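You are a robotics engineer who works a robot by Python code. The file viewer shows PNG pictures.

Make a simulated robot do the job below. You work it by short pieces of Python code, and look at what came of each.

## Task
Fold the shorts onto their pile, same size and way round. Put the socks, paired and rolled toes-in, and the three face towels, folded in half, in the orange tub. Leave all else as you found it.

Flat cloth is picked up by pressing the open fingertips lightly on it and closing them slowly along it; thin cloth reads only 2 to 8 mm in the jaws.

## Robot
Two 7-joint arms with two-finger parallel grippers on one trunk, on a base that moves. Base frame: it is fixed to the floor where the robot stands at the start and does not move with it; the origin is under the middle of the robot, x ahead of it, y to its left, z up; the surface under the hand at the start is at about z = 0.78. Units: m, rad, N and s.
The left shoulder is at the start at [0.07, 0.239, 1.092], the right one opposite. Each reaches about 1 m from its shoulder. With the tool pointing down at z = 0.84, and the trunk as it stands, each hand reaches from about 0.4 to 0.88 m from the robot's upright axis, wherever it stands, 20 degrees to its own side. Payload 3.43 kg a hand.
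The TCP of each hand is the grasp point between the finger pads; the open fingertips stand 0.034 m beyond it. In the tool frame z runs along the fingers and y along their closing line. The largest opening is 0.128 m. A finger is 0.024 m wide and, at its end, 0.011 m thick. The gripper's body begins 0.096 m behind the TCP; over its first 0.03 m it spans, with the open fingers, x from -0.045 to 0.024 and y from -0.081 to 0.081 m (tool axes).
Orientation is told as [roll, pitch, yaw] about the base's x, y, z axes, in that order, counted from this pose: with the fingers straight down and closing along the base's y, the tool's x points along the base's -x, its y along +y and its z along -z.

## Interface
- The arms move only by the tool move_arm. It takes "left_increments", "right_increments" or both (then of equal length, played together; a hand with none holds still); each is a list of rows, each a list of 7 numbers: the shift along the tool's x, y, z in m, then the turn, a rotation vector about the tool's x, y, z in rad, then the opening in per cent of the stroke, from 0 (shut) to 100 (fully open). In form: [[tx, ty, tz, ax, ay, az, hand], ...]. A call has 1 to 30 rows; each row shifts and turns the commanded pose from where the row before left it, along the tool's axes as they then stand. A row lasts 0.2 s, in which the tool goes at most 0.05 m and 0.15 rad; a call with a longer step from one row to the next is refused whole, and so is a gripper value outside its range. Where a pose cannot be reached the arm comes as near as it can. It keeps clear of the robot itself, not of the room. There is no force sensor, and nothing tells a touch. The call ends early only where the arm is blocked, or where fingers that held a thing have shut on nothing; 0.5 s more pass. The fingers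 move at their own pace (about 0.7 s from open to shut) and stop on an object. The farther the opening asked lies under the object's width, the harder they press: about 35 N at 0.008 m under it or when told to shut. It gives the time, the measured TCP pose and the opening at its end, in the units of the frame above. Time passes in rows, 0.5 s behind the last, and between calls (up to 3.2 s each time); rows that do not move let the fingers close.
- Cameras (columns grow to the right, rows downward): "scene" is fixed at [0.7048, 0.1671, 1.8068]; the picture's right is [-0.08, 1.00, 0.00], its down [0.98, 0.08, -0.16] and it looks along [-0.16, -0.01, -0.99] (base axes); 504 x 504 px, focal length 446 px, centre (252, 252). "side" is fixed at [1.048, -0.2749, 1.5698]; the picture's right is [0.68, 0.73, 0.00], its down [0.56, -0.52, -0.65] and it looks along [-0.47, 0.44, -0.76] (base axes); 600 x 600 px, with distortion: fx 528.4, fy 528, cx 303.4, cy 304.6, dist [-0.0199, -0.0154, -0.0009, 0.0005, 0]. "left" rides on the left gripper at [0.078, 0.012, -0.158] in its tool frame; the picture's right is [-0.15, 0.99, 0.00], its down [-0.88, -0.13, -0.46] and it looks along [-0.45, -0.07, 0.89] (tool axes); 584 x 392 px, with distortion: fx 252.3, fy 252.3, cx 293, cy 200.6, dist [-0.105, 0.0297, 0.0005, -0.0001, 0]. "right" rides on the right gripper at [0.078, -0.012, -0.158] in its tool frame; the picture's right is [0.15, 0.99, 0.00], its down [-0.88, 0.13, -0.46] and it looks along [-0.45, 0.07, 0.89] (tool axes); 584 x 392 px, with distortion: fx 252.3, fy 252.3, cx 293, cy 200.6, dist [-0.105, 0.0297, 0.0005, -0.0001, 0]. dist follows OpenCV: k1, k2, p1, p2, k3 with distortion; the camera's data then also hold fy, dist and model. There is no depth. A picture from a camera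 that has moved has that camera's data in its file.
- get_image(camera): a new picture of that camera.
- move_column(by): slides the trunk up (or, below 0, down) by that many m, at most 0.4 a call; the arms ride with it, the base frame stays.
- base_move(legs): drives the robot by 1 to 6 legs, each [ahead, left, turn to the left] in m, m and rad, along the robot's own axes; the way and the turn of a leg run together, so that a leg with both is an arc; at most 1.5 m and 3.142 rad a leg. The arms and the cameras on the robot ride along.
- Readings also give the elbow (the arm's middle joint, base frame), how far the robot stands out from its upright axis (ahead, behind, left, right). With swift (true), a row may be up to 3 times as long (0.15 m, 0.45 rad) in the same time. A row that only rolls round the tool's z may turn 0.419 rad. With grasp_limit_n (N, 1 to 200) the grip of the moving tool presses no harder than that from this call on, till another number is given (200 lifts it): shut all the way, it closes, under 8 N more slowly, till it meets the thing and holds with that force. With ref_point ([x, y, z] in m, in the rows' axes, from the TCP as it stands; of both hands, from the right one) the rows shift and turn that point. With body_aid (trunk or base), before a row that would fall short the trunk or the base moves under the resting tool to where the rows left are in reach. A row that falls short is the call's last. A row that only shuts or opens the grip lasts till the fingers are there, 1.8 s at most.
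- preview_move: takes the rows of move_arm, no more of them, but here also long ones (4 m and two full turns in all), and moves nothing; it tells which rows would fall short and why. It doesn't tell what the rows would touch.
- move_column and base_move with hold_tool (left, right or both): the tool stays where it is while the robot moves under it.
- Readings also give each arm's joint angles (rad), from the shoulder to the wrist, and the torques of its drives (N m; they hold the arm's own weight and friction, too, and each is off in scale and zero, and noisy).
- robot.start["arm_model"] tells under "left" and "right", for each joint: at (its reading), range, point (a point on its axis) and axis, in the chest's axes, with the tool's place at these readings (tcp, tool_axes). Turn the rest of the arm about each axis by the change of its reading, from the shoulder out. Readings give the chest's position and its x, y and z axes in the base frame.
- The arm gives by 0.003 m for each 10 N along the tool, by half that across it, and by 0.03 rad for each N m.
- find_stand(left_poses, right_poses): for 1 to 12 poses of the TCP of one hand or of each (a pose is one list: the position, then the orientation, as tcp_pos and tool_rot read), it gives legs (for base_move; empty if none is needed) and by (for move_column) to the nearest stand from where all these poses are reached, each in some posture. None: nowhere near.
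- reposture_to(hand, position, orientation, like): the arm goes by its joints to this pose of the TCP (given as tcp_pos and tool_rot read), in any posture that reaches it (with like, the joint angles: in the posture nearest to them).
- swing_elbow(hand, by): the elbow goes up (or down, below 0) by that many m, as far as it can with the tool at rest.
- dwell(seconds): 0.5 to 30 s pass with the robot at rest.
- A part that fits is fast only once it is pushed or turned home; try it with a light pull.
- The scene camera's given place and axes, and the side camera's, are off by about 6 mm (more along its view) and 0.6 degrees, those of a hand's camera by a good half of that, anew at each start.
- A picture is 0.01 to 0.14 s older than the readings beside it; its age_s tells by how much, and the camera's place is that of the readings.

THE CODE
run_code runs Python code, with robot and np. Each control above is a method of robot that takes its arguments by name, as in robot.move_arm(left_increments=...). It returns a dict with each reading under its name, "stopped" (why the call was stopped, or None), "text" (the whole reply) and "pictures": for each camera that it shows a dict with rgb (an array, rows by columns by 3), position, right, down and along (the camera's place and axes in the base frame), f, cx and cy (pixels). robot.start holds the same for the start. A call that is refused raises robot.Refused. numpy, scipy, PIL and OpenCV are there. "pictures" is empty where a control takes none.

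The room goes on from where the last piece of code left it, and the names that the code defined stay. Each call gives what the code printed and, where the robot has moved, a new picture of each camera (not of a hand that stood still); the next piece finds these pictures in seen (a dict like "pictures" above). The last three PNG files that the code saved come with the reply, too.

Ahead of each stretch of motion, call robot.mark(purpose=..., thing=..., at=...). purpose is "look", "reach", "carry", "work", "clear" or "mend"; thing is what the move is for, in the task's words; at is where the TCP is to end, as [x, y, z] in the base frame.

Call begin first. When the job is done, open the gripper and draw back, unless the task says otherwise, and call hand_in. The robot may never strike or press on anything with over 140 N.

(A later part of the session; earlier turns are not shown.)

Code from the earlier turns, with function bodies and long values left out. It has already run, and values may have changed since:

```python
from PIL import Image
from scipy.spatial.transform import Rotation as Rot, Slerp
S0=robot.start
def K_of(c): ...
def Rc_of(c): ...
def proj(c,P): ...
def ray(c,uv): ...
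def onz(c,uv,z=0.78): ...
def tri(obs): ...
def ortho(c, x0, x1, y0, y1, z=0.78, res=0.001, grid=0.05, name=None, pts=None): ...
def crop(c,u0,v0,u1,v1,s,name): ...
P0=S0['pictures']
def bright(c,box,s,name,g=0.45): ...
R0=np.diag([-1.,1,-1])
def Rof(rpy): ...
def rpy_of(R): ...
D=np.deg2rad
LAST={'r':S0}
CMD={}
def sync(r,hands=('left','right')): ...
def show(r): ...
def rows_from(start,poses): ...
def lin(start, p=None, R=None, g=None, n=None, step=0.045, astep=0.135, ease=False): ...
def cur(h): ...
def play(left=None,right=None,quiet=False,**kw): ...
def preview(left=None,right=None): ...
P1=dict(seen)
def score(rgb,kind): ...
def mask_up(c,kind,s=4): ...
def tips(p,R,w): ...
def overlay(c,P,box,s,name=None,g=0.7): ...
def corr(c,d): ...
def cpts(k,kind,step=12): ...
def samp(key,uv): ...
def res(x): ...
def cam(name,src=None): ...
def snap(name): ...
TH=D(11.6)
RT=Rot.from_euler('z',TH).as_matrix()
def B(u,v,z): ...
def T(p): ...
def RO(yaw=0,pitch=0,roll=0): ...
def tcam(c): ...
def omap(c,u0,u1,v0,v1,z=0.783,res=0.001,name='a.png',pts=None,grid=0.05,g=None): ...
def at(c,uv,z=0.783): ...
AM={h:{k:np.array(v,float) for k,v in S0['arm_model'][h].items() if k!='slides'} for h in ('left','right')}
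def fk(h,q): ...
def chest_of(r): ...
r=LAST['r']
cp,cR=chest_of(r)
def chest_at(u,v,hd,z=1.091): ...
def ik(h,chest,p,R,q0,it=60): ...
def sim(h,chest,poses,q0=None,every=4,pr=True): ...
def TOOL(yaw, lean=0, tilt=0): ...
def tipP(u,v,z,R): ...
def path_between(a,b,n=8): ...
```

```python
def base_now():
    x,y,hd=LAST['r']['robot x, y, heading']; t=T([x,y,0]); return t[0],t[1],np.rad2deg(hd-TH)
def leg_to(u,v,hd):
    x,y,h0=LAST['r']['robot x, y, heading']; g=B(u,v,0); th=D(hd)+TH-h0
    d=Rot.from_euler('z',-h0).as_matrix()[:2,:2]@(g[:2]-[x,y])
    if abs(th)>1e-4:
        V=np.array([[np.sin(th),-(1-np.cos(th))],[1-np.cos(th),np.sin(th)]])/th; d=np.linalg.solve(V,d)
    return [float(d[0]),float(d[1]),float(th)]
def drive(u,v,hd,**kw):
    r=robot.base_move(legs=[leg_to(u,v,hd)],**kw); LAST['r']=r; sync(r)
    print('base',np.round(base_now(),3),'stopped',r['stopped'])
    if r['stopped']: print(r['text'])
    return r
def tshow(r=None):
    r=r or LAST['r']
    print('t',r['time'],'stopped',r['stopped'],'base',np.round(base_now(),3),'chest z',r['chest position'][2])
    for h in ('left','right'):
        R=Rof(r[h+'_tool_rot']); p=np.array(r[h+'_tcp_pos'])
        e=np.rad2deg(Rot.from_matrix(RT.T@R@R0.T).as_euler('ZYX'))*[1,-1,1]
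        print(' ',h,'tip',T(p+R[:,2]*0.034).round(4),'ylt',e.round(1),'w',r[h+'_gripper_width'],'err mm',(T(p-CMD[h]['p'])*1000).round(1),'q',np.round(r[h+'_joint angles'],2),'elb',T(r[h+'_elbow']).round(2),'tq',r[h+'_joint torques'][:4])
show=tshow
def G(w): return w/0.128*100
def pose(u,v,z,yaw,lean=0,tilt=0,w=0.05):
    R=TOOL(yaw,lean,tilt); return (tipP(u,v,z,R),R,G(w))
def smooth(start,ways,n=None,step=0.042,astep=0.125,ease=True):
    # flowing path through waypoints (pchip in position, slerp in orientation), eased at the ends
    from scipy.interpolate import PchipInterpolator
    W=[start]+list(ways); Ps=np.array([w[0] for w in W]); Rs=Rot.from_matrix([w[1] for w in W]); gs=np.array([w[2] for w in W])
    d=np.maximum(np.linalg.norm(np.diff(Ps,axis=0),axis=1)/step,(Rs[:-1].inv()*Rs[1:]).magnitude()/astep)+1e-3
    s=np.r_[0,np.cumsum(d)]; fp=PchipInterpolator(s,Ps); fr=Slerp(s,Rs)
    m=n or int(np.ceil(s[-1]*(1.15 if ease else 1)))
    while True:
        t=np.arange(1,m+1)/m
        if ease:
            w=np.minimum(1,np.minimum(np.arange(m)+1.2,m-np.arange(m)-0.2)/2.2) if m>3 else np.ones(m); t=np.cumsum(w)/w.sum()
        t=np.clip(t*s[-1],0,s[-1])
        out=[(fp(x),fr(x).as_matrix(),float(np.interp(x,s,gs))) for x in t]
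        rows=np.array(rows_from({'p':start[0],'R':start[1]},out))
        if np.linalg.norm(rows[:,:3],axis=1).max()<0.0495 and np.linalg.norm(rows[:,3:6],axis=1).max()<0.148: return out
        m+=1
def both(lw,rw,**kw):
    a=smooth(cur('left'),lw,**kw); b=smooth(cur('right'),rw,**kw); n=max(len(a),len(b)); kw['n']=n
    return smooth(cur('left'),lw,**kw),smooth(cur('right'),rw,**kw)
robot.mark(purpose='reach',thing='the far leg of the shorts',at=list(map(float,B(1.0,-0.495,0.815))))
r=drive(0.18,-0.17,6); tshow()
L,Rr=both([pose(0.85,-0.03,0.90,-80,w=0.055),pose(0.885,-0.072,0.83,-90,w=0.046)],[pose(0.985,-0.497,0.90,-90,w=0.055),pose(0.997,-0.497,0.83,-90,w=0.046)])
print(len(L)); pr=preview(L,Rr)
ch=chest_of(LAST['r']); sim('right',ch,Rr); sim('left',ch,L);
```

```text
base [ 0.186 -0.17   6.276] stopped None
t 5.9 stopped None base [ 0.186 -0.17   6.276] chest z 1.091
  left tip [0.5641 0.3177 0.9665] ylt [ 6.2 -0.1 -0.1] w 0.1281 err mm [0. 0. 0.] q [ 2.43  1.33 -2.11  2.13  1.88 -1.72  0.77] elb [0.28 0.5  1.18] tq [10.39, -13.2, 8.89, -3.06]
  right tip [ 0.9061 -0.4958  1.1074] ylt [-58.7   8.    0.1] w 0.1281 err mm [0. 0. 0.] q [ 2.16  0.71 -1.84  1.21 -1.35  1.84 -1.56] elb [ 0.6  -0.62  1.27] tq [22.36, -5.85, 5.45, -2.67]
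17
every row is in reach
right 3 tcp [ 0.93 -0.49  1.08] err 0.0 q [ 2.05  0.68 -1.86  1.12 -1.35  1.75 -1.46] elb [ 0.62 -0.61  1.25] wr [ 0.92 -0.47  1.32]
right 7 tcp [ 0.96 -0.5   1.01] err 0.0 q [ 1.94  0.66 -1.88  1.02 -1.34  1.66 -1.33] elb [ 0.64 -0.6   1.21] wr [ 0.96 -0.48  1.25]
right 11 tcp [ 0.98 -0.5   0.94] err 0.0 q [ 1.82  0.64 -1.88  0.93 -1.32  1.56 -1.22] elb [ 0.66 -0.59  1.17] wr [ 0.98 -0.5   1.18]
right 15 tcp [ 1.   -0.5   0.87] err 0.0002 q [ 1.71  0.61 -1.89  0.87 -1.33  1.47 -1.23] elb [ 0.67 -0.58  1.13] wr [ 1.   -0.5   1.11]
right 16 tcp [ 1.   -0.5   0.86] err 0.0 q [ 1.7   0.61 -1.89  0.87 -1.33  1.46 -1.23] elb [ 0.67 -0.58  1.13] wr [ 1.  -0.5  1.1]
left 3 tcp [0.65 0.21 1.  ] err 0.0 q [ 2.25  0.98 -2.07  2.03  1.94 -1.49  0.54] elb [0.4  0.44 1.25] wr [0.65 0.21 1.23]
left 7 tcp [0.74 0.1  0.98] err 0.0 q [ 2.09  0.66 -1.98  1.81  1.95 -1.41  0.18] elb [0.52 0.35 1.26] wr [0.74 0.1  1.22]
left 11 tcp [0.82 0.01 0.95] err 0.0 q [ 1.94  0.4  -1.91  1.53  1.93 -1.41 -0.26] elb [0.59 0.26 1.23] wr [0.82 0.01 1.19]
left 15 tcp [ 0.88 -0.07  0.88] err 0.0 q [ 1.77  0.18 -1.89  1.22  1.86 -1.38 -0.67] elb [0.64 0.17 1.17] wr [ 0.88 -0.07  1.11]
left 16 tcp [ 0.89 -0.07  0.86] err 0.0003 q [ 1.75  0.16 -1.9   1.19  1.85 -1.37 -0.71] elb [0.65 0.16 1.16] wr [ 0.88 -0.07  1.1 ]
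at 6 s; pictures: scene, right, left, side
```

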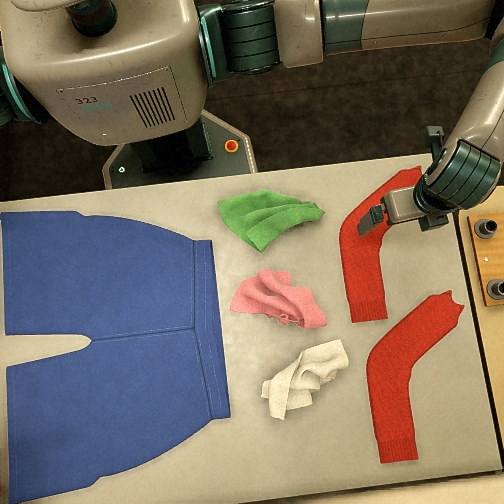

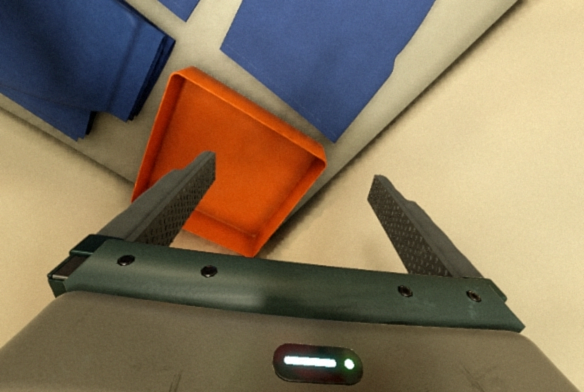

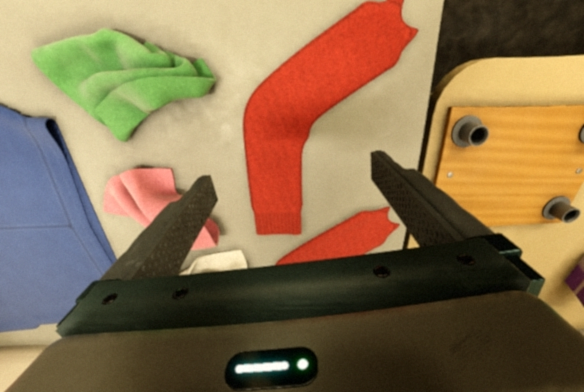

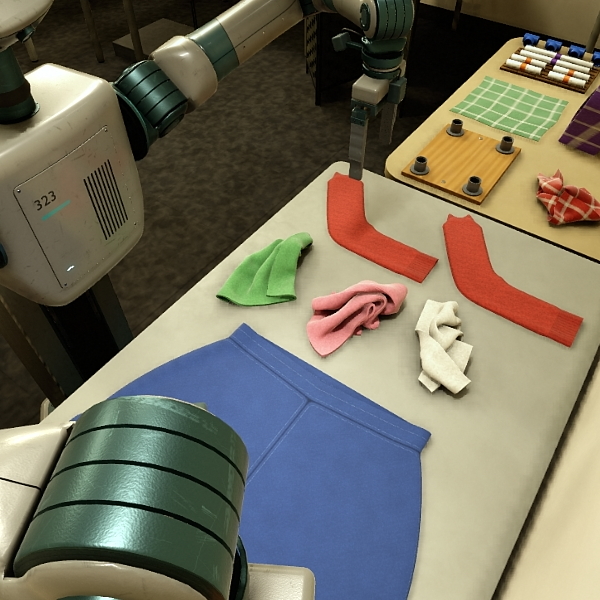

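```python
P2=dict(seen)
c1,c2=cam('right',P1),cam('right',P2)
omap(c2,0.35,1.15,-1.0,-0.3,res=0.0008,name='a.png')
ims=[overlay(c2,None,(120,50,340,270),4),overlay(c1,None,(290,100,510,320),4)]
Image.fromarray(np.hstack(ims)).save('b.png')
ims=[overlay(c2,None,(0,0,200,150),4.4,g=0.5),overlay(c1,None,(170,70,370,220),4.4,g=0.5)]
Image.fromarray(np.hstack(ims)).save('c.png')
```

```text
at 6 s; pictures: a.png, b.png, c.png
```

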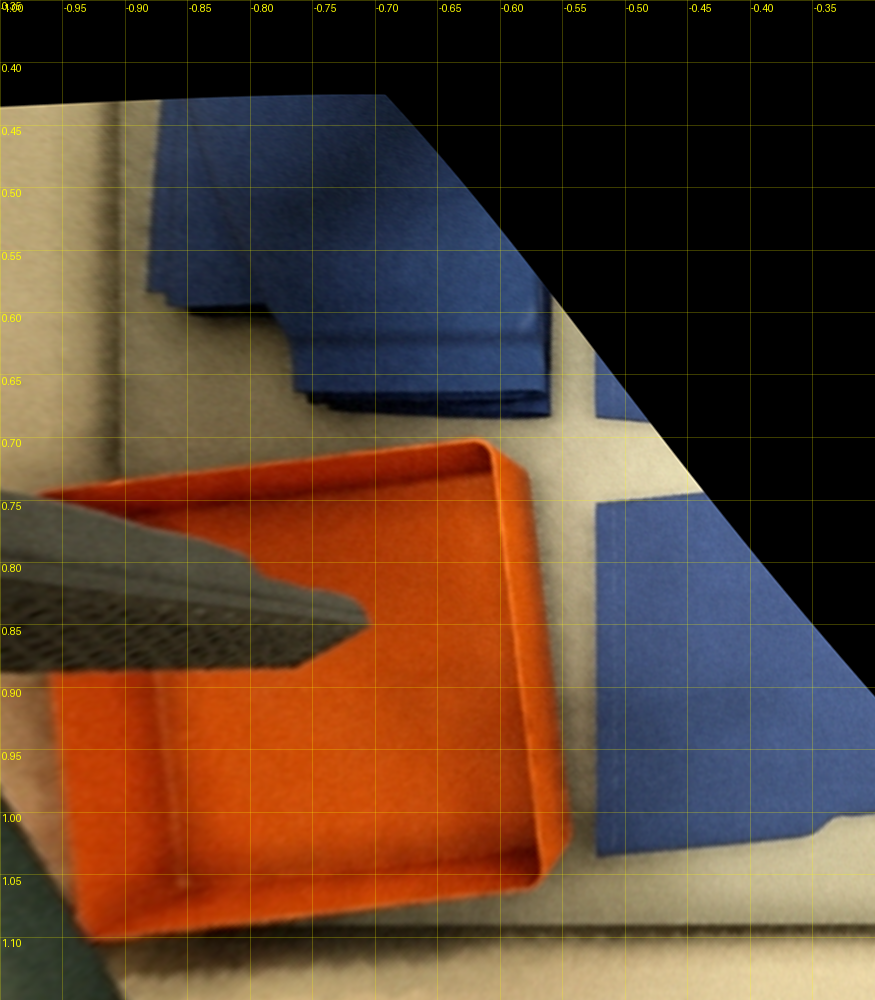

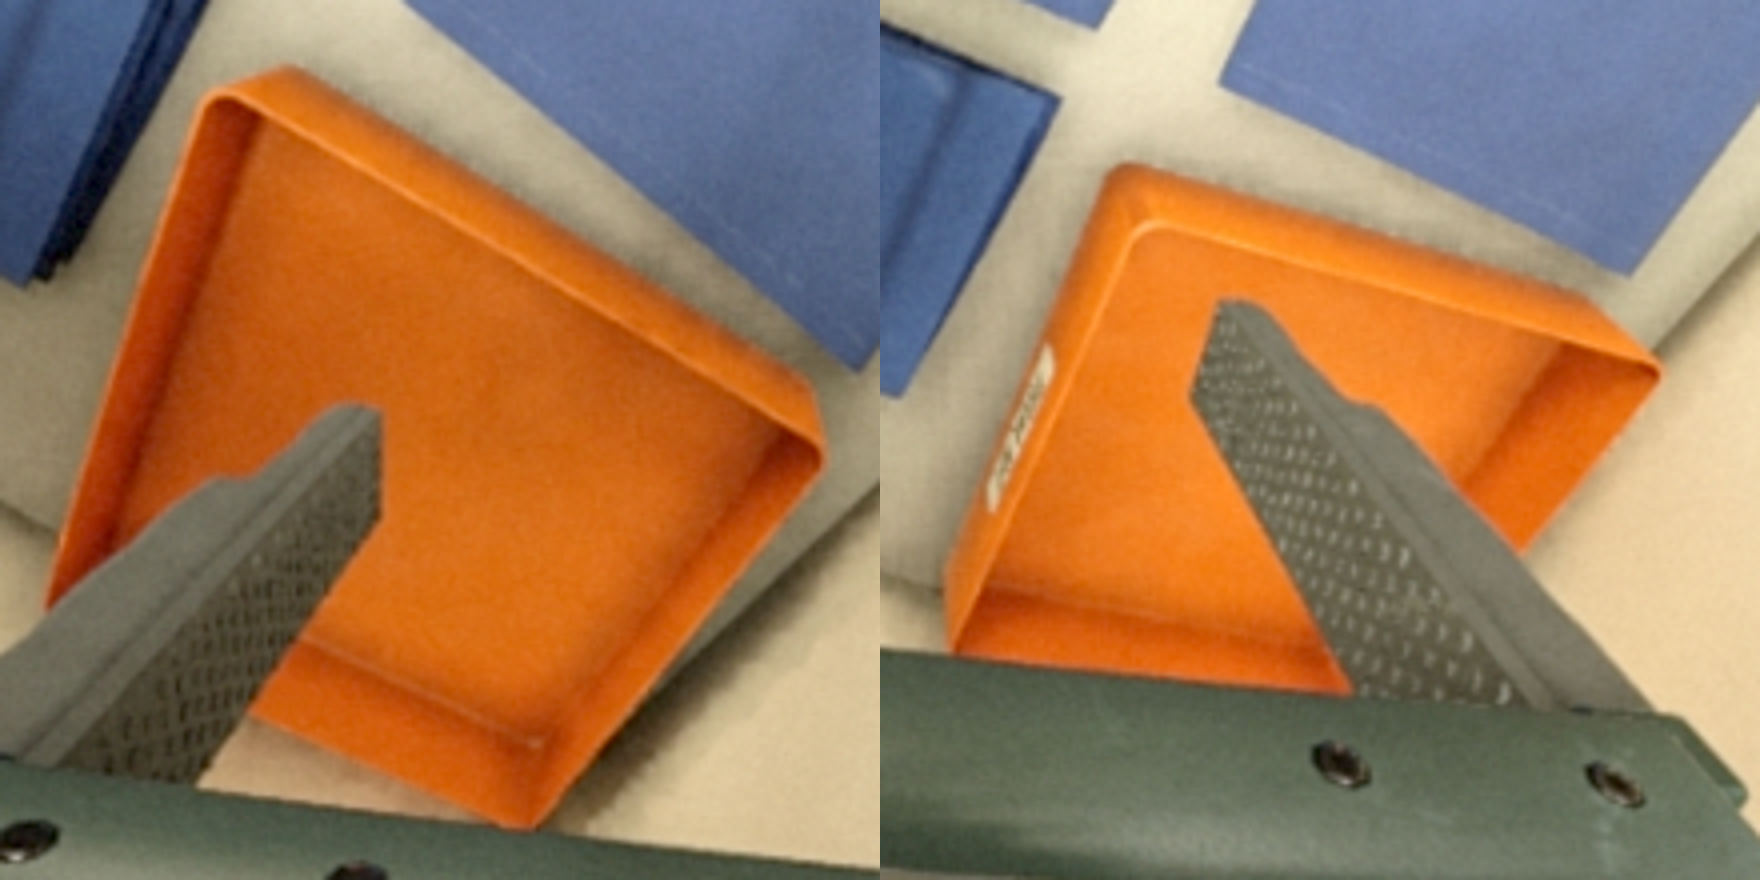

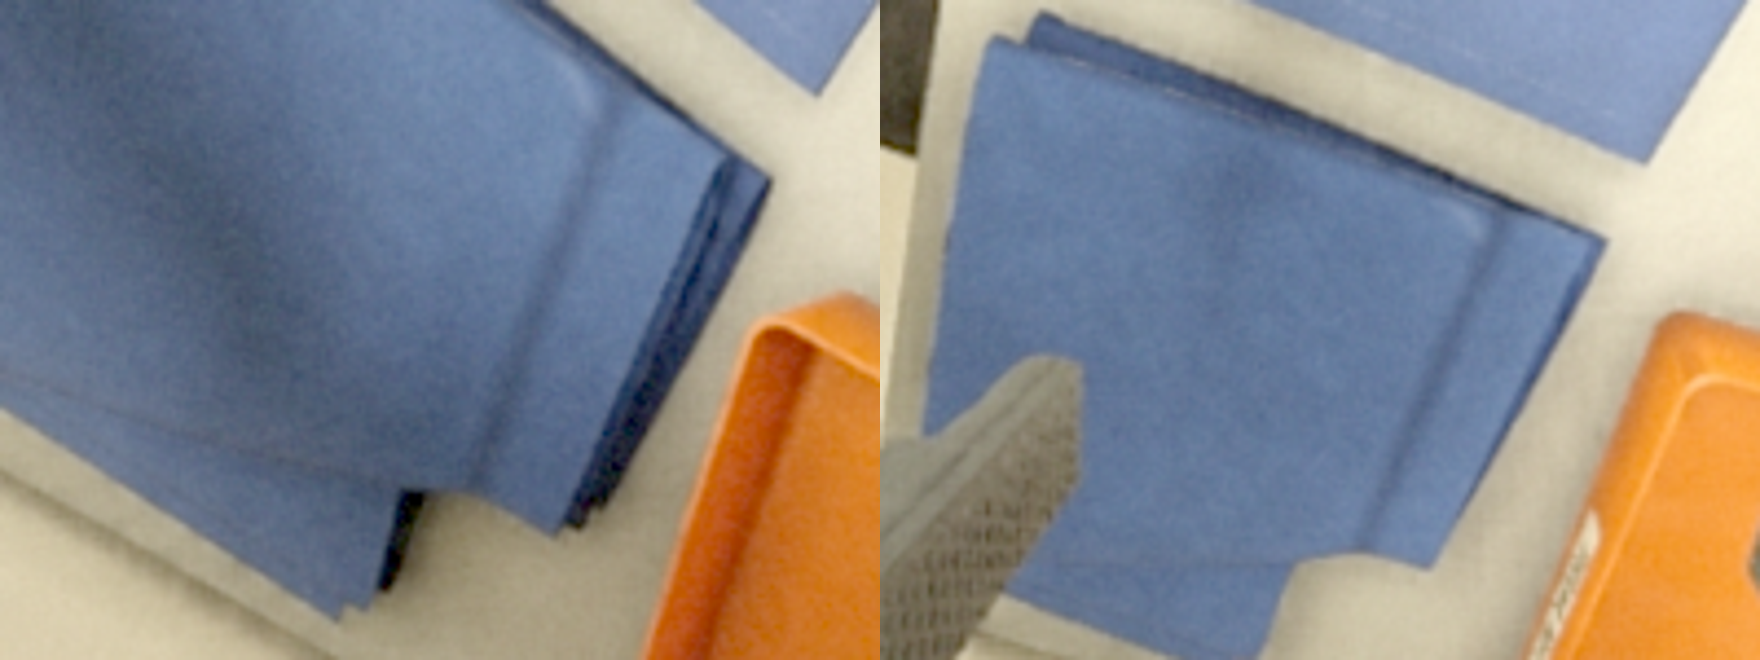

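```python
def px(x,y,box,s,off=0): return (box[0]+(x-off)/s-0.5, box[1]+y/s-0.5)
for nm,a,b in [('rim near-left',(215,96),(1143,226)),('rim far-left',(822,455),(1660,372))]:
    p,e=tri([(c2,px(*a,(120,50),4)),(c1,px(*b,(290,100),4,880))]); print(nm,T(p).round(3),e)
for nm,a,b in [('pile waist right',(556,537),(1429,569)),('pile waist left',(727,157),(1591,237))]:
    p,e=tri([(c2,px(*a,(0,0),4.4)),(c1,px(*b,(170,70),4.4,880))]); print(nm,T(p).round(3),e)
print('rim far right',at(c2,px(533,828,(120,50),4),0.865),'rim near right',at(c1,px(950,652,(290,100),4,880),0.865))
r=play(L,Rr)
```

```text
rim near-left [ 0.725 -0.583  0.858] [0.0008, 0.0008]
rim far-left [ 1.022 -0.546  0.859] [0.0003, 0.0003]
pile waist right [ 0.67  -0.751  0.802] [0.0002, 0.0002]
pile waist left [ 0.67  -0.559  0.8  ] [0.0005, 0.0005]
rim far right [[ 1.0594 -0.8428  0.865 ]] rim near right [[ 0.755 -0.877  0.865]]
t 10.5 stopped None base [ 0.186 -0.17   6.276] chest z 1.0913
  left tip [ 0.8847 -0.0727  0.831 ] ylt [-90.1  -0.2   0.1] w 0.0471 err mm [-0.4 -0.8  1. ] q [ 1.76  0.17 -1.89  1.22  1.84 -1.37 -0.69] elb [0.64 0.16 1.16] tq [28.24, 1.75, 9.06, -2.77]
  right tip [ 0.9978 -0.4972  0.8299] ylt [-89.9  -0.1  -0.1] w 0.0471 err mm [ 0.9 -0.3 -0.1] q [ 1.71  0.63 -1.88  0.9  -1.34  1.46 -1.22] elb [ 0.67 -0.58  1.13] tq [27.94, -1.17, 5.03, -2.09]
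at 11 s; pictures: scene, right, left, side
```

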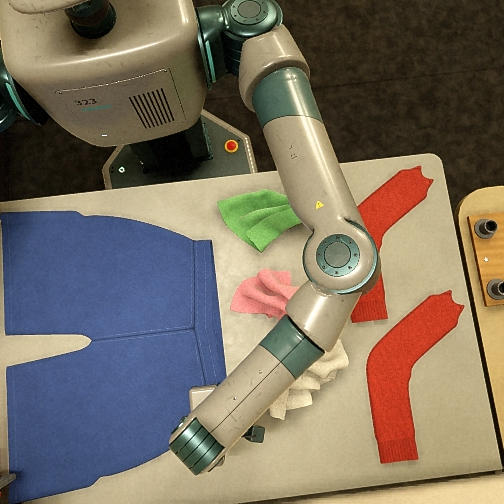

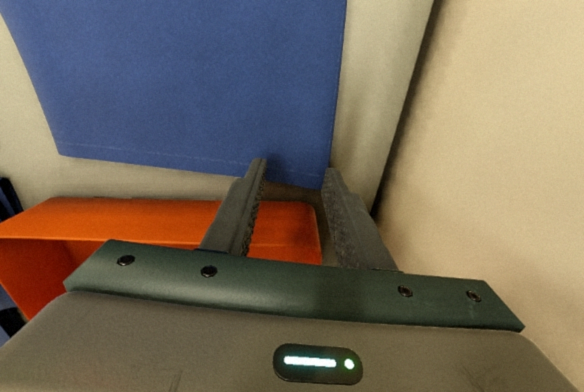

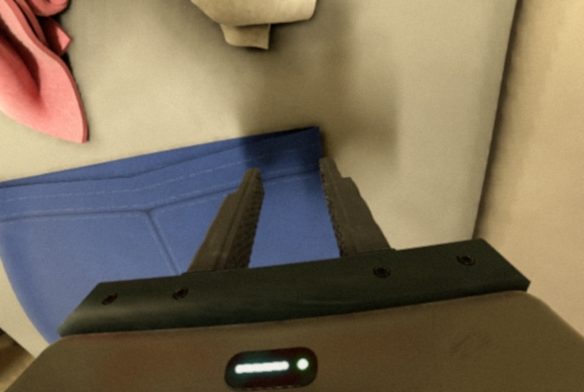

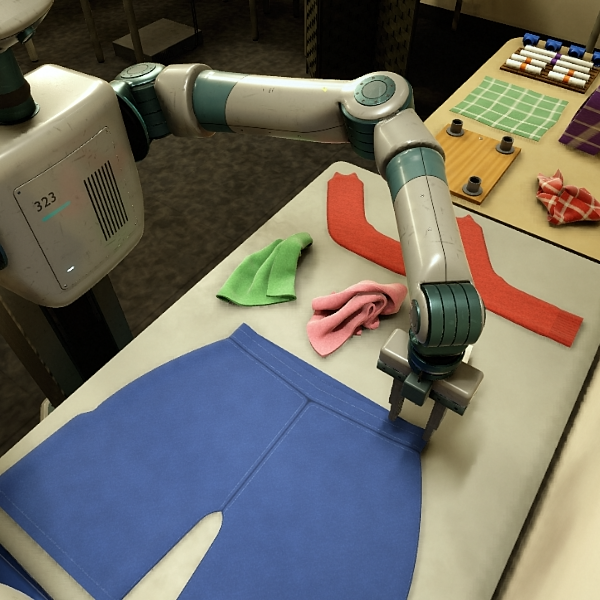

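```python
def foot(ps):
    p,R,g=ps; return T(tips(p,R,g*0.128/100))
lt=pose(0.885,-0.072,0.779,-90,w=0.046); rt=pose(1.000,-0.499,0.779,-90,w=0.046)
omap(cam('left'),0.8,0.98,-0.16,0.02,res=0.0003,name='a.png',pts=foot(lt),grid=0.02,g=0.6)
omap(cam('right'),0.9,1.12,-0.58,-0.40,res=0.0003,name='b.png',pts=foot(rt),grid=0.02,g=0.6)
L=[pose(0.885,-0.072,z,-90,w=0.046) for z in (0.81,0.795,0.787,0.783)]
Rr=[pose(1.0,-0.499,z,-90,w=0.046) for z in (0.81,0.795,0.787,0.783)]
r=play(L,Rr)
r=play([lt],[rt])
```

```text
t 12.2 stopped None base [ 0.186 -0.17   6.276] chest z 1.0913
  left tip [ 0.8841 -0.0723  0.784 ] ylt [-90.1  -0.3   0. ] w 0.046 err mm [-0.9 -0.5  1. ] q [ 1.69  0.16 -1.9   1.21  1.79 -1.32 -0.68] elb [0.65 0.16 1.13] tq [27.37, 0.55, 8.46, -2.49]
  right tip [ 1.0007 -0.499   0.7828] ylt [-89.9  -0.2  -0.2] w 0.046 err mm [ 0.8 -0.1 -0.2] q [ 1.64  0.62 -1.88  0.87 -1.35  1.4  -1.24] elb [ 0.67 -0.58  1.11] tq [28.0, 0.06, 4.75, -1.89]
t 12.7 stopped None base [ 0.186 -0.17   6.276] chest z 1.0914
  left tip [ 0.8842 -0.0723  0.7833] ylt [-90.1  -0.3   0. ] w 0.046 err mm [-0.8 -0.5  4.3] q [ 1.69  0.16 -1.9   1.21  1.79 -1.32 -0.68] elb [0.65 0.16 1.13] tq [24.86, 0.64, 7.21, -2.25]
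  right tip [ 1.0008 -0.4993  0.7819] ylt [-89.9  -0.2  -0.1] w 0.046 err mm [ 0.9 -0.5  2.9] q [ 1.64  0.61 -1.88  0.86 -1.35  1.4  -1.24] elb [ 0.67 -0.58  1.11] tq [25.43, 0.03, 4.21, -1.46]
at 13 s; pictures: scene, right, left, side, a.png, b.png
```

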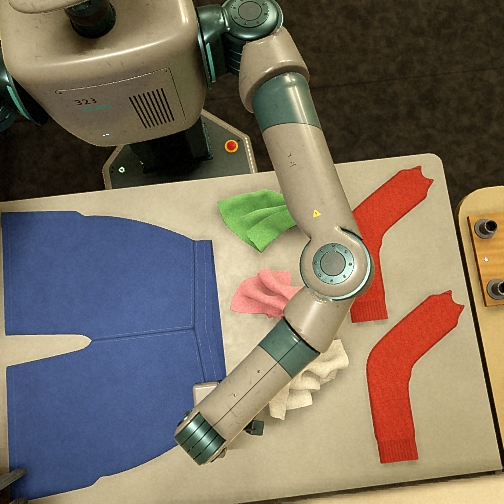

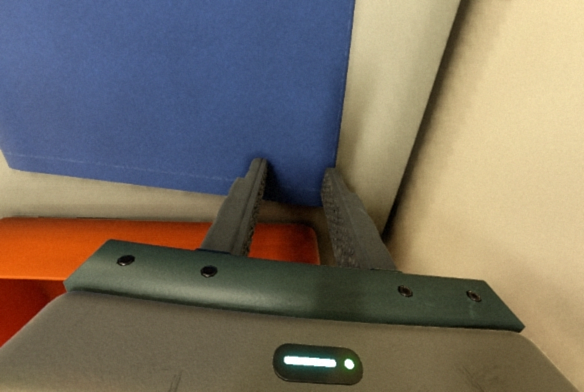

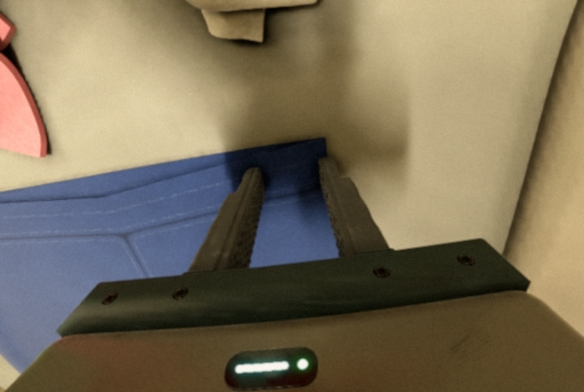

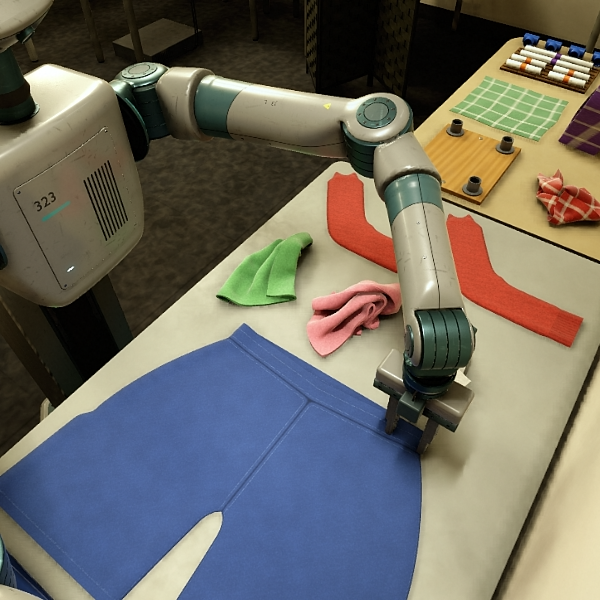

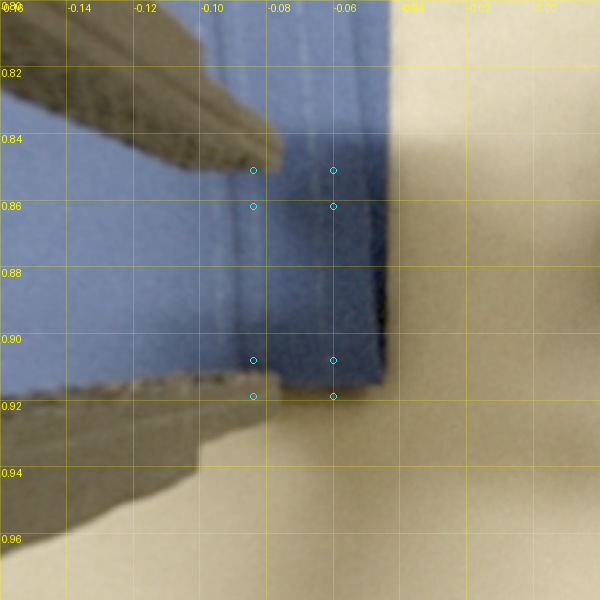

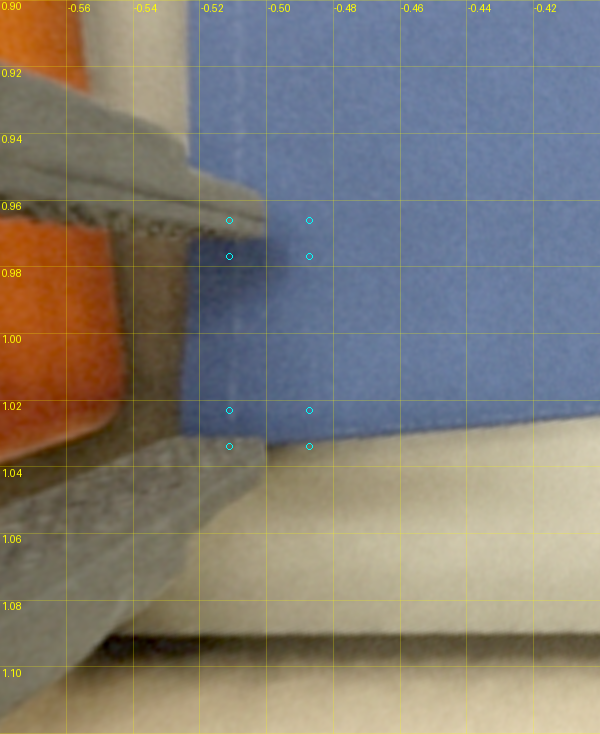

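```python
robot.mark(purpose='work',thing='the shorts (pinch the far leg and fold it onto the near leg)',at=list(map(float,B(0.44,-0.499,0.825))))
n=7
L=[pose(0.885-0.018*i/n,-0.072,0.7795,-90,w=0.046*(1-i/n)) for i in range(1,n+1)]
Rr=[pose(1.0-0.018*i/n,-0.499,0.779,-90,w=0.046*(1-i/n)) for i in range(1,n+1)]
r=play(L+[L[-1]],Rr+[Rr[-1]])
def hands(name='a.png',box=(170,90,410,260),s=3.6,g=0.6,which=('left','right')):
    ims=[overlay(snap(h),None,box,s,g=g) for h in which]
    Image.fromarray(np.hstack(ims)).save(name)
hands()
```

```text
t 14.4 stopped None base [ 0.186 -0.17   6.276] chest z 1.0905
  left tip [ 0.8672 -0.0737  0.7835] ylt [-90.2  -0.    0.2] w 0.0068 err mm [ 0.1 -1.7  4. ] q [ 1.71  0.19 -1.92  1.3   1.79 -1.3  -0.62] elb [0.64 0.17 1.14] tq [24.53, 1.61, 6.87, -1.27]
  right tip [ 0.9835 -0.4982  0.782 ] ylt [-90.1  -0.2   0.5] w 0.0023 err mm [1.2 0.7 3. ] q [ 1.66  0.68 -1.88  1.   -1.38  1.38 -1.16] elb [ 0.66 -0.6   1.11] tq [22.54, 0.87, 3.51, -1.09]
at 14 s; pictures: scene, right, left, side, a.png
```

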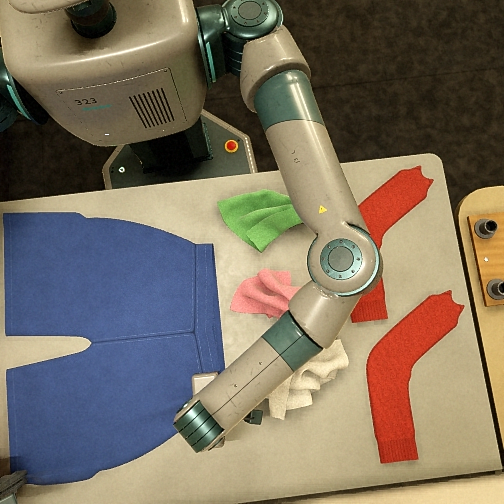

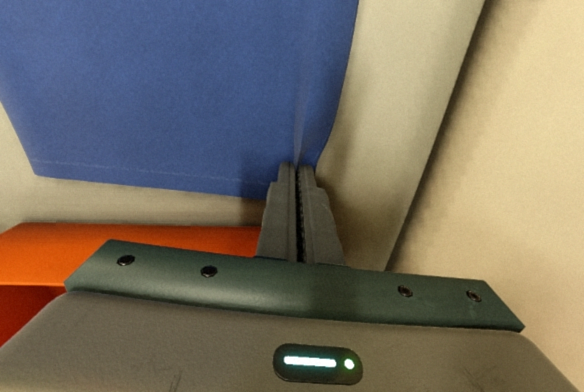

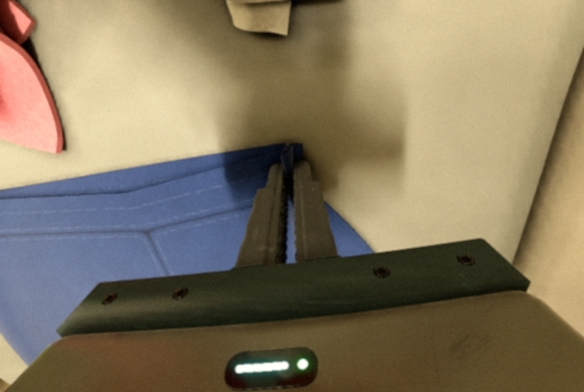

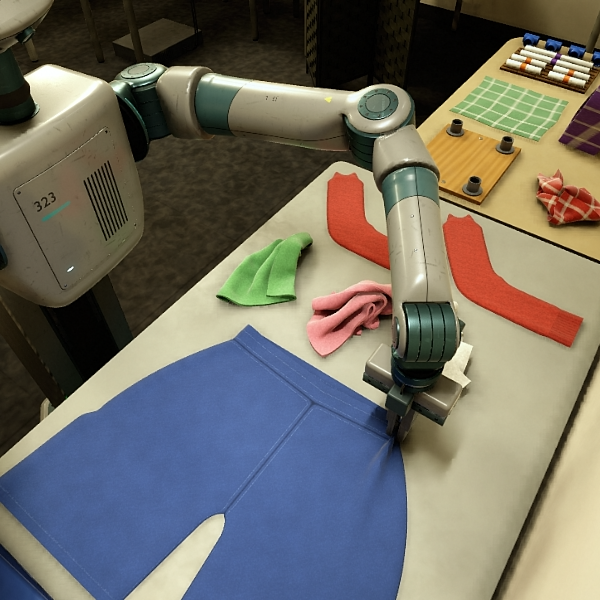

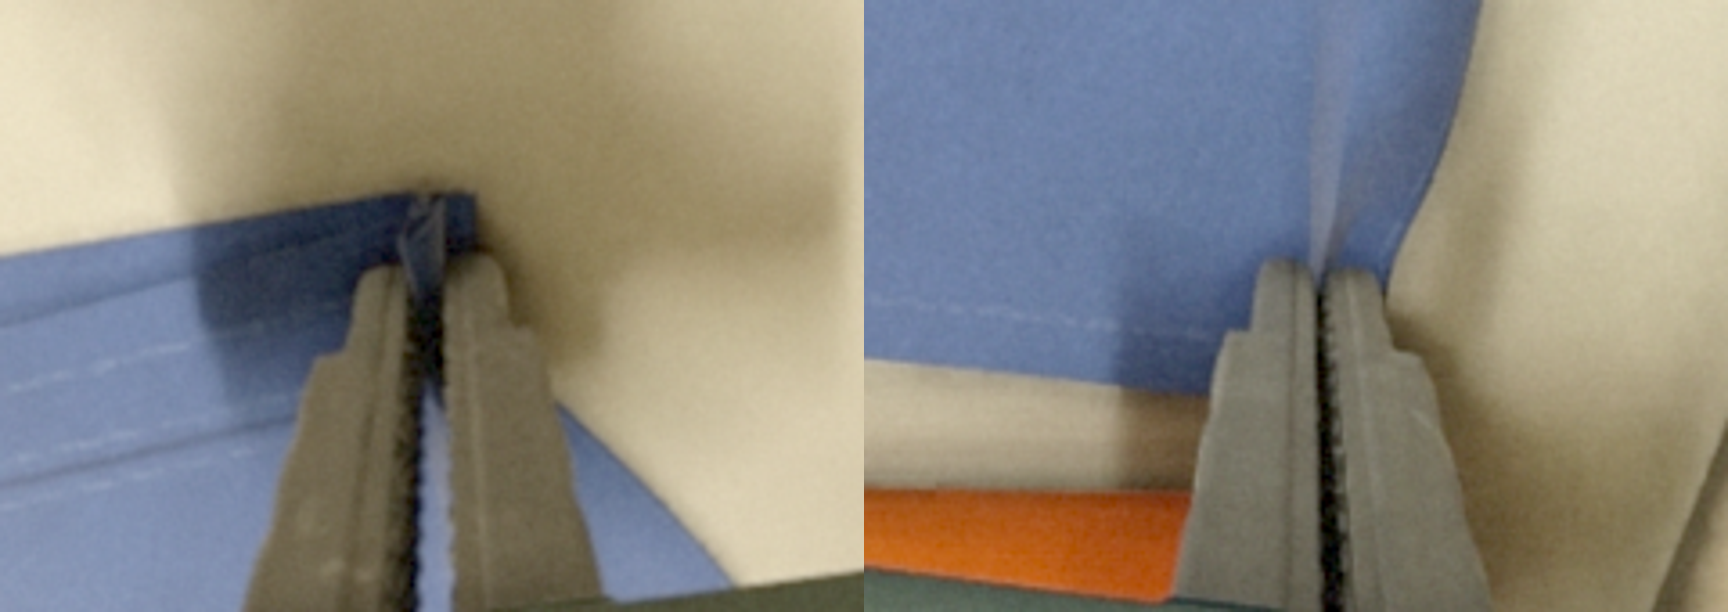

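```python
omap(cam('scene'),0.35,1.1,-0.6,0.1,res=0.0007,name='a.png')
def arc(uc,R0_,v0,v1,phis,hf=0.8,zend=0.012,tilts=None,yaw=-90):
    out=[]
    for ph,tl in zip(phis,tilts):
        s=ph/180
        out.append(pose(uc+R0_*np.cos(D(ph)),v0+(v1-v0)*s,0.783+hf*R0_*np.sin(D(ph))+zend*s,yaw,0,tl,w=0))
    return out
print(T(TOOL(-90,0,20)[:,2]))
```

```text
[ 3.42020143e-01  8.15652559e-17 -9.39692621e-01]
at 14 s; pictures: a.png
```

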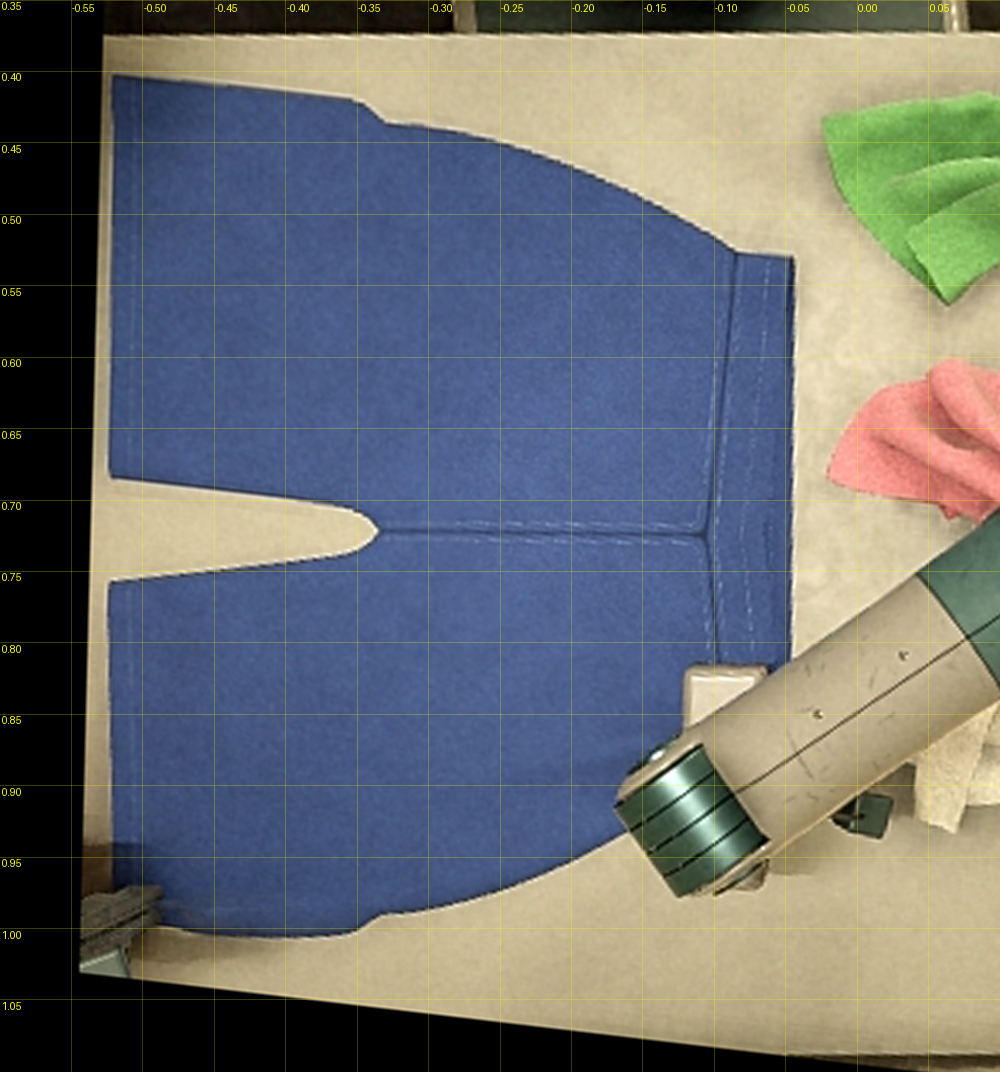

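```python
def arcL(phs,tl): return arc(0.727,0.139,-0.072,-0.068,phs,hf=0.8,zend=0.012,tilts=tl)
def arcR(phs,tl): return arc(0.721,0.262,-0.499,-0.495,phs,hf=0.8,zend=0.012,tilts=tl)
def ride(ps,b0,b1):
    c0,R0_=chest_at(*b0); c1,R1_=chest_at(*b1); M=R1_@R0_.T
    return (c1+M@(ps[0]-c0),M@ps[1],ps[2])
b0=base_now()
L1,R1=both(arcL([25,50],[4,10]),arcR([25,50],[4,10]))
ch=chest_of(LAST['r']); ql,_=sim('left',ch,L1,every=20); qr,_=sim('right',ch,R1,every=20)
for b1 in [(-0.01,-0.17,6.3),(0.0,-0.09,-2),(0.0,-0.04,-7)]:
    l=ride(L1[-1],b0,b1); r_=ride(R1[-1],b0,b1)
    print(b1,'after ride',T(l[0]+l[1][:,2]*.034).round(3),T(r_[0]+r_[1][:,2]*.034).round(3))
    L2=smooth(l,arcL([150,180],[25,30])); R2=smooth(r_,arcR([150,180],[25,30]))
    sim('left',chest_at(*b1),L2,q0=ql,every=20); sim('right',chest_at(*b1),R2,q0=qr,every=4)
```

```text
left 5 tcp [ 0.81 -0.07  0.91] err 0.0002 q [ 1.9   0.31 -1.91  1.69  1.69 -1.25 -0.34] elb [0.62 0.22 1.22] wr [ 0.77 -0.07  1.14]
right 5 tcp [ 0.88 -0.5   0.98] err 0.0 q [ 1.99  0.95 -1.87  1.61 -1.45  1.48 -0.83] elb [ 0.57 -0.7   1.19] wr [ 0.84 -0.5   1.21]
(-0.01, -0.17, 6.3) after ride [ 0.62  -0.07   0.872] [ 0.693 -0.497  0.947]
left 4 tcp [ 0.57 -0.07  0.82] err 0.0 q [ 1.84  0.32 -2.08  2.1   1.01 -1.16  0.28] elb [0.43 0.23 1.19] wr [ 0.45 -0.07  1.03]
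right 3 tcp [ 0.54 -0.5   0.96] err 0.0 q [ 2.08  1.26 -1.88  2.27 -1.64  1.46 -0.46] elb [ 0.28 -0.78  1.16] wr [ 0.46 -0.5   1.18]
right 7 tcp [ 0.45 -0.5   0.88] err 0.0478 q [ 1.68  1.45 -1.71  2.49 -2.    1.38 -0.32] elb [ 0.22 -0.81  1.1 ] wr [ 0.39 -0.52  1.09]
right 9 tcp [ 0.44 -0.5   0.82] err 0.06 q [ 1.12  1.47 -1.35  2.49 -2.24  1.31 -0.28] elb [ 0.21 -0.81  1.06] wr [ 0.38 -0.52  1.02]
(0.0, -0.09, -2) after ride [ 0.638 -0.082  0.872] [ 0.648 -0.515  0.947]
left 4 tcp [ 0.57 -0.07  0.82] err 0.0 q [ 1.86  0.28 -2.11  2.14  1.04 -1.23  0.48] elb [0.49 0.22 1.2 ] wr [ 0.45 -0.07  1.03]
right 3 tcp [ 0.51 -0.5   0.95] err 0.0 q [ 2.04  1.29 -1.88  2.25 -1.68  1.39 -0.61] elb [ 0.19 -0.74  1.15] wr [ 0.42 -0.5   1.17]
right 7 tcp [ 0.44 -0.49  0.84] err 0.0057 q [ 1.82  1.48 -2.02  2.49 -2.17  1.18 -0.46] elb [ 0.12 -0.76  1.09] wr [ 0.33 -0.5   1.05]
right 8 tcp [ 0.44 -0.5   0.82] err 0.0061 q [ 1.77  1.48 -2.03  2.49 -2.24  1.15 -0.43] elb [ 0.12 -0.76  1.09] wr [ 0.33 -0.5   1.03]
(0.0, -0.04, -7) after ride [ 0.636 -0.088  0.872] [ 0.609 -0.52   0.947]
left 4 tcp [ 0.57 -0.07  0.82] err 0.0 q [ 1.87  0.24 -2.11  2.12  1.08 -1.25  0.56] elb [0.52 0.21 1.2 ] wr [ 0.45 -0.07  1.03]
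right 3 tcp [ 0.47 -0.49  0.92] err 0.0 q [ 1.97  1.36 -1.9   2.28 -1.8   1.25 -0.73] elb [ 0.11 -0.71  1.13] wr [ 0.37 -0.49  1.13]
right 6 tcp [ 0.44 -0.5   0.82] err 0.0 q [ 1.79  1.45 -2.03  2.38 -2.16  1.06 -0.6 ] elb [ 0.08 -0.72  1.09] wr [ 0.32 -0.5   1.03]
at 14 s; pictures: none, as the robot has not moved
```

```python
L1,R1=both(arcL([20,50],[3,10]),arcR([20,50],[3,10]),step=0.03)
r=play(L1,R1)
```

```text
t 16.8 stopped None base [ 0.186 -0.17   6.276] chest z 1.091
  left tip [ 0.8155 -0.0713  0.8721] ylt [-90.2   0.1   9.7] w 0.0066 err mm [-0.6 -0.3  0.6] q [ 1.9   0.31 -1.9   1.7   1.69 -1.26 -0.34] elb [0.61 0.22 1.22] tq [25.41, 1.87, 9.65, -2.94]
  right tip [ 0.8892 -0.4982  0.9468] ylt [-90.1  -0.3   9.8] w 0.0023 err mm [-0.1 -0.4 -0.1] q [ 1.99  0.96 -1.86  1.62 -1.45  1.48 -0.83] elb [ 0.57 -0.7   1.19] tq [21.38, -4.84, 7.62, -1.96]
at 17 s; pictures: scene, right, left, side
```

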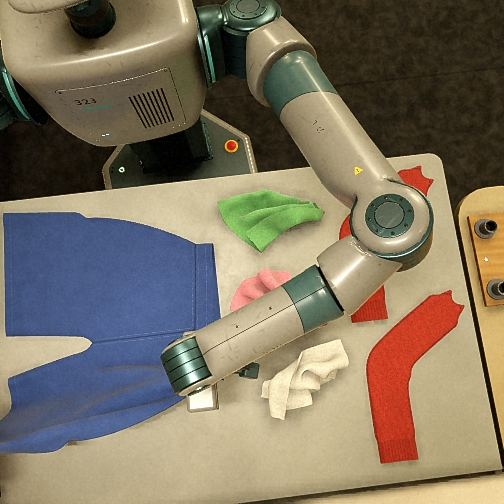

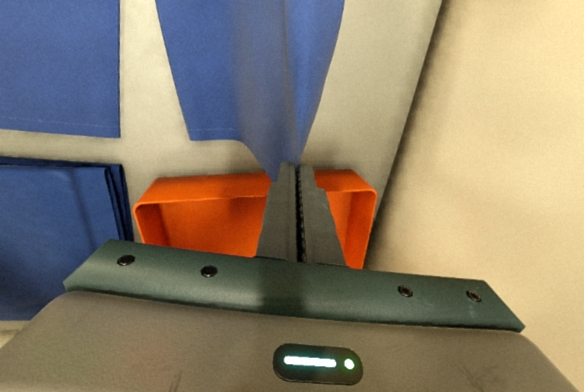

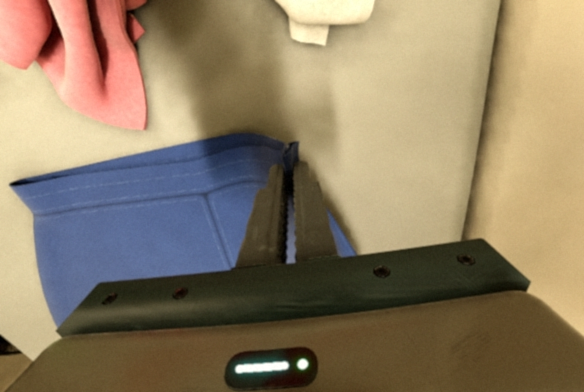

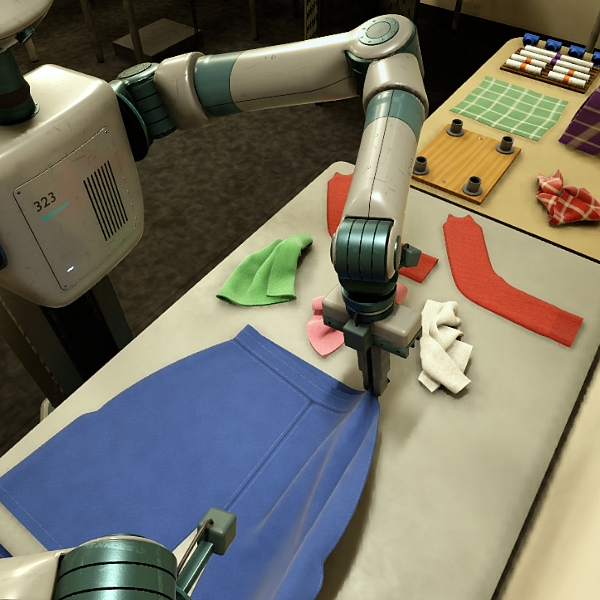

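```python
r=drive(0.0,-0.025,-7); tshow()
omap(cam('scene',{'scene':robot.get_image(camera='scene')['pictures']['scene']}),0.35,1.1,-0.6,0.1,res=0.0008,name='a.png')
```

```text
base [-4.000e-03 -2.300e-02 -7.417e+00] stopped None
t 19.3 stopped None base [-4.000e-03 -2.300e-02 -7.417e+00] chest z 1.0911
  left tip [ 0.6338 -0.0742  0.8728] ylt [-103.6   -0.    10.1] w 0.0065 err mm [0. 0. 0.] q [ 1.9   0.31 -1.9   1.71  1.68 -1.26 -0.33] elb [0.51 0.26 1.22] tq [24.19, 0.67, 9.46, -3.29]
  right tip [ 0.6066 -0.5064  0.9476] ylt [-103.4   -0.2    9.9] w 0.0023 err mm [0. 0. 0.] q [ 1.99  0.96 -1.86  1.62 -1.45  1.48 -0.83] elb [ 0.25 -0.63  1.19] tq [19.97, -5.83, 7.16, -2.44]
at 19 s; pictures: scene, right, left, side, a.png
```

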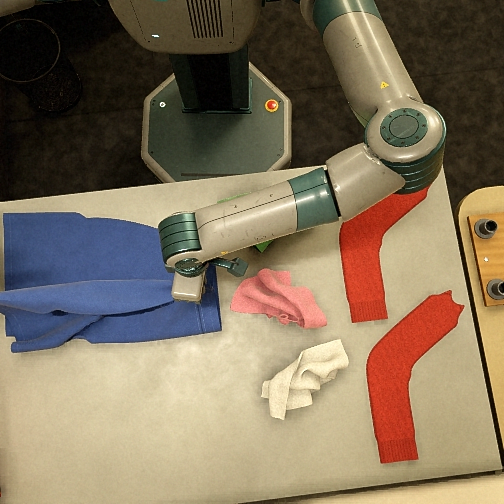

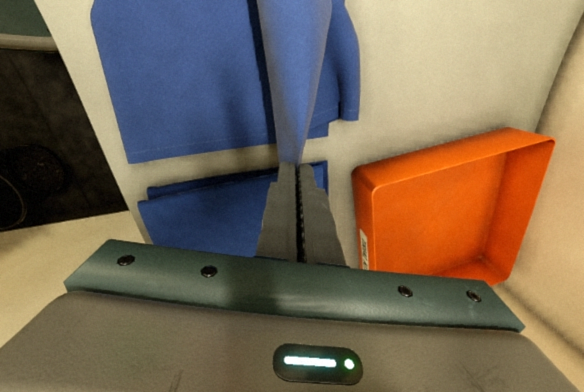

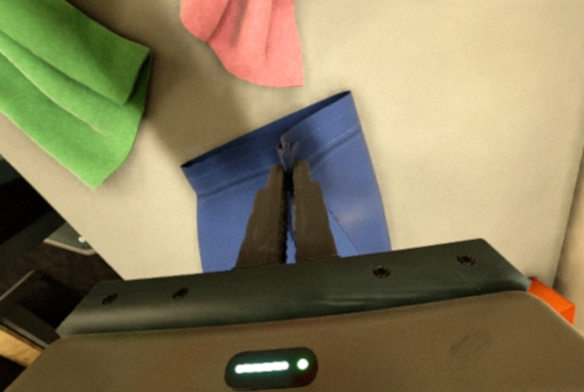

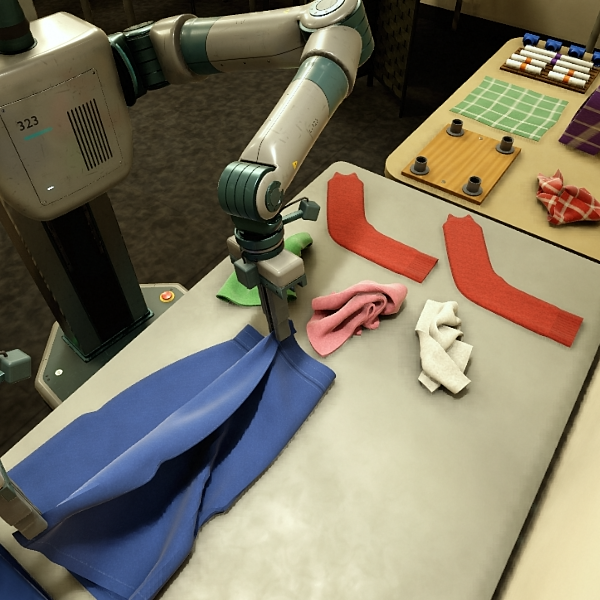

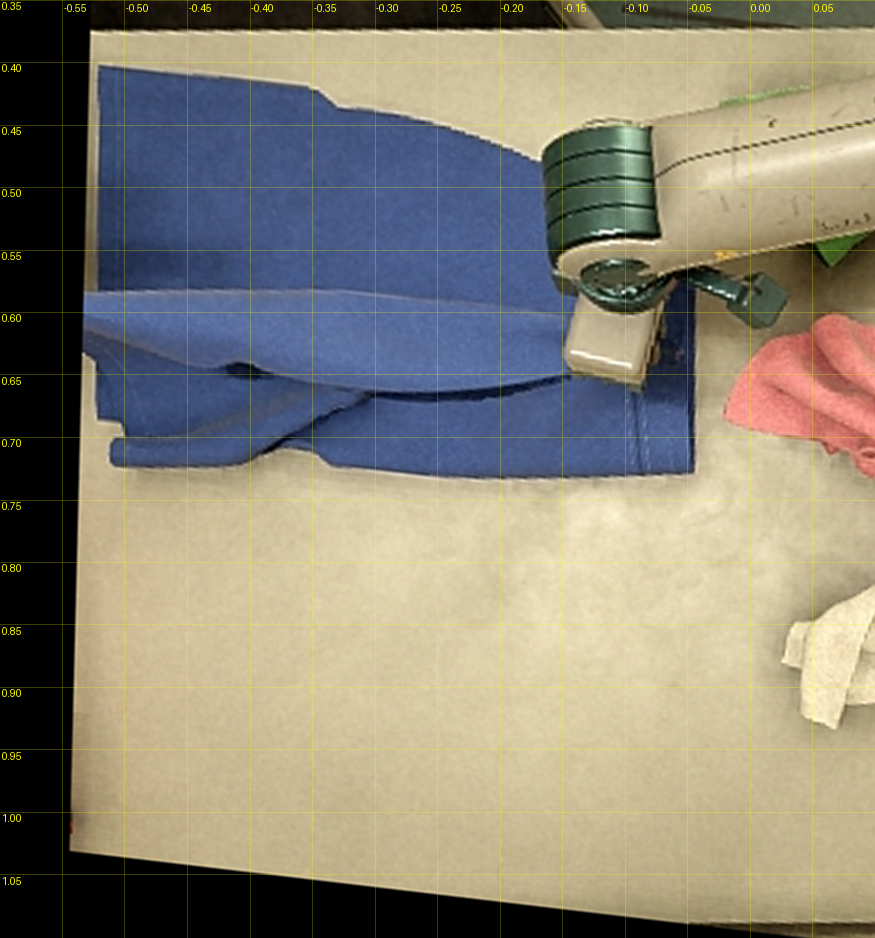

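```python
L2,R2=both([pose(0.618,-0.072,0.862,-97,0,18,0),pose(0.60,-0.070,0.835,-92,0,27,0),pose(0.590,-0.069,0.800,-90,0,35,0)],
           [pose(0.575,-0.492,0.99,-97,0,18,0),pose(0.505,-0.494,0.915,-92,0,27,0),pose(0.460,-0.496,0.803,-90,0,33,0)],step=0.028)
print(len(L2)); preview(L2,R2)
r=play(L2,R2)
omap(snap('scene'),0.35,0.8,-0.6,0.05,res=0.0006,name='a.png')
```

```text
12
every row is in reach
t 23.3 stopped None base [-4.000e-03 -2.300e-02 -7.417e+00] chest z 1.09
  left tip [ 0.5903 -0.07    0.8   ] ylt [-90.    0.1  34.8] w 0.0065 err mm [ 0.4 -0.9  0. ] q [ 1.86  0.2  -2.09  2.12  1.01 -1.34  0.62] elb [0.52 0.21 1.19] tq [22.66, 2.3, 7.56, -1.8]
  right tip [ 0.4605 -0.4967  0.802 ] ylt [-90.1  -0.   32.8] w 0.0023 err mm [ 0.6 -0.6 -0.9] q [ 1.78  1.5  -2.    2.37 -2.17  1.02 -0.65] elb [ 0.05 -0.7   1.09] tq [8.71, -3.32, 5.93, 0.79]
at 23 s; pictures: scene, right, left, side, a.png
```

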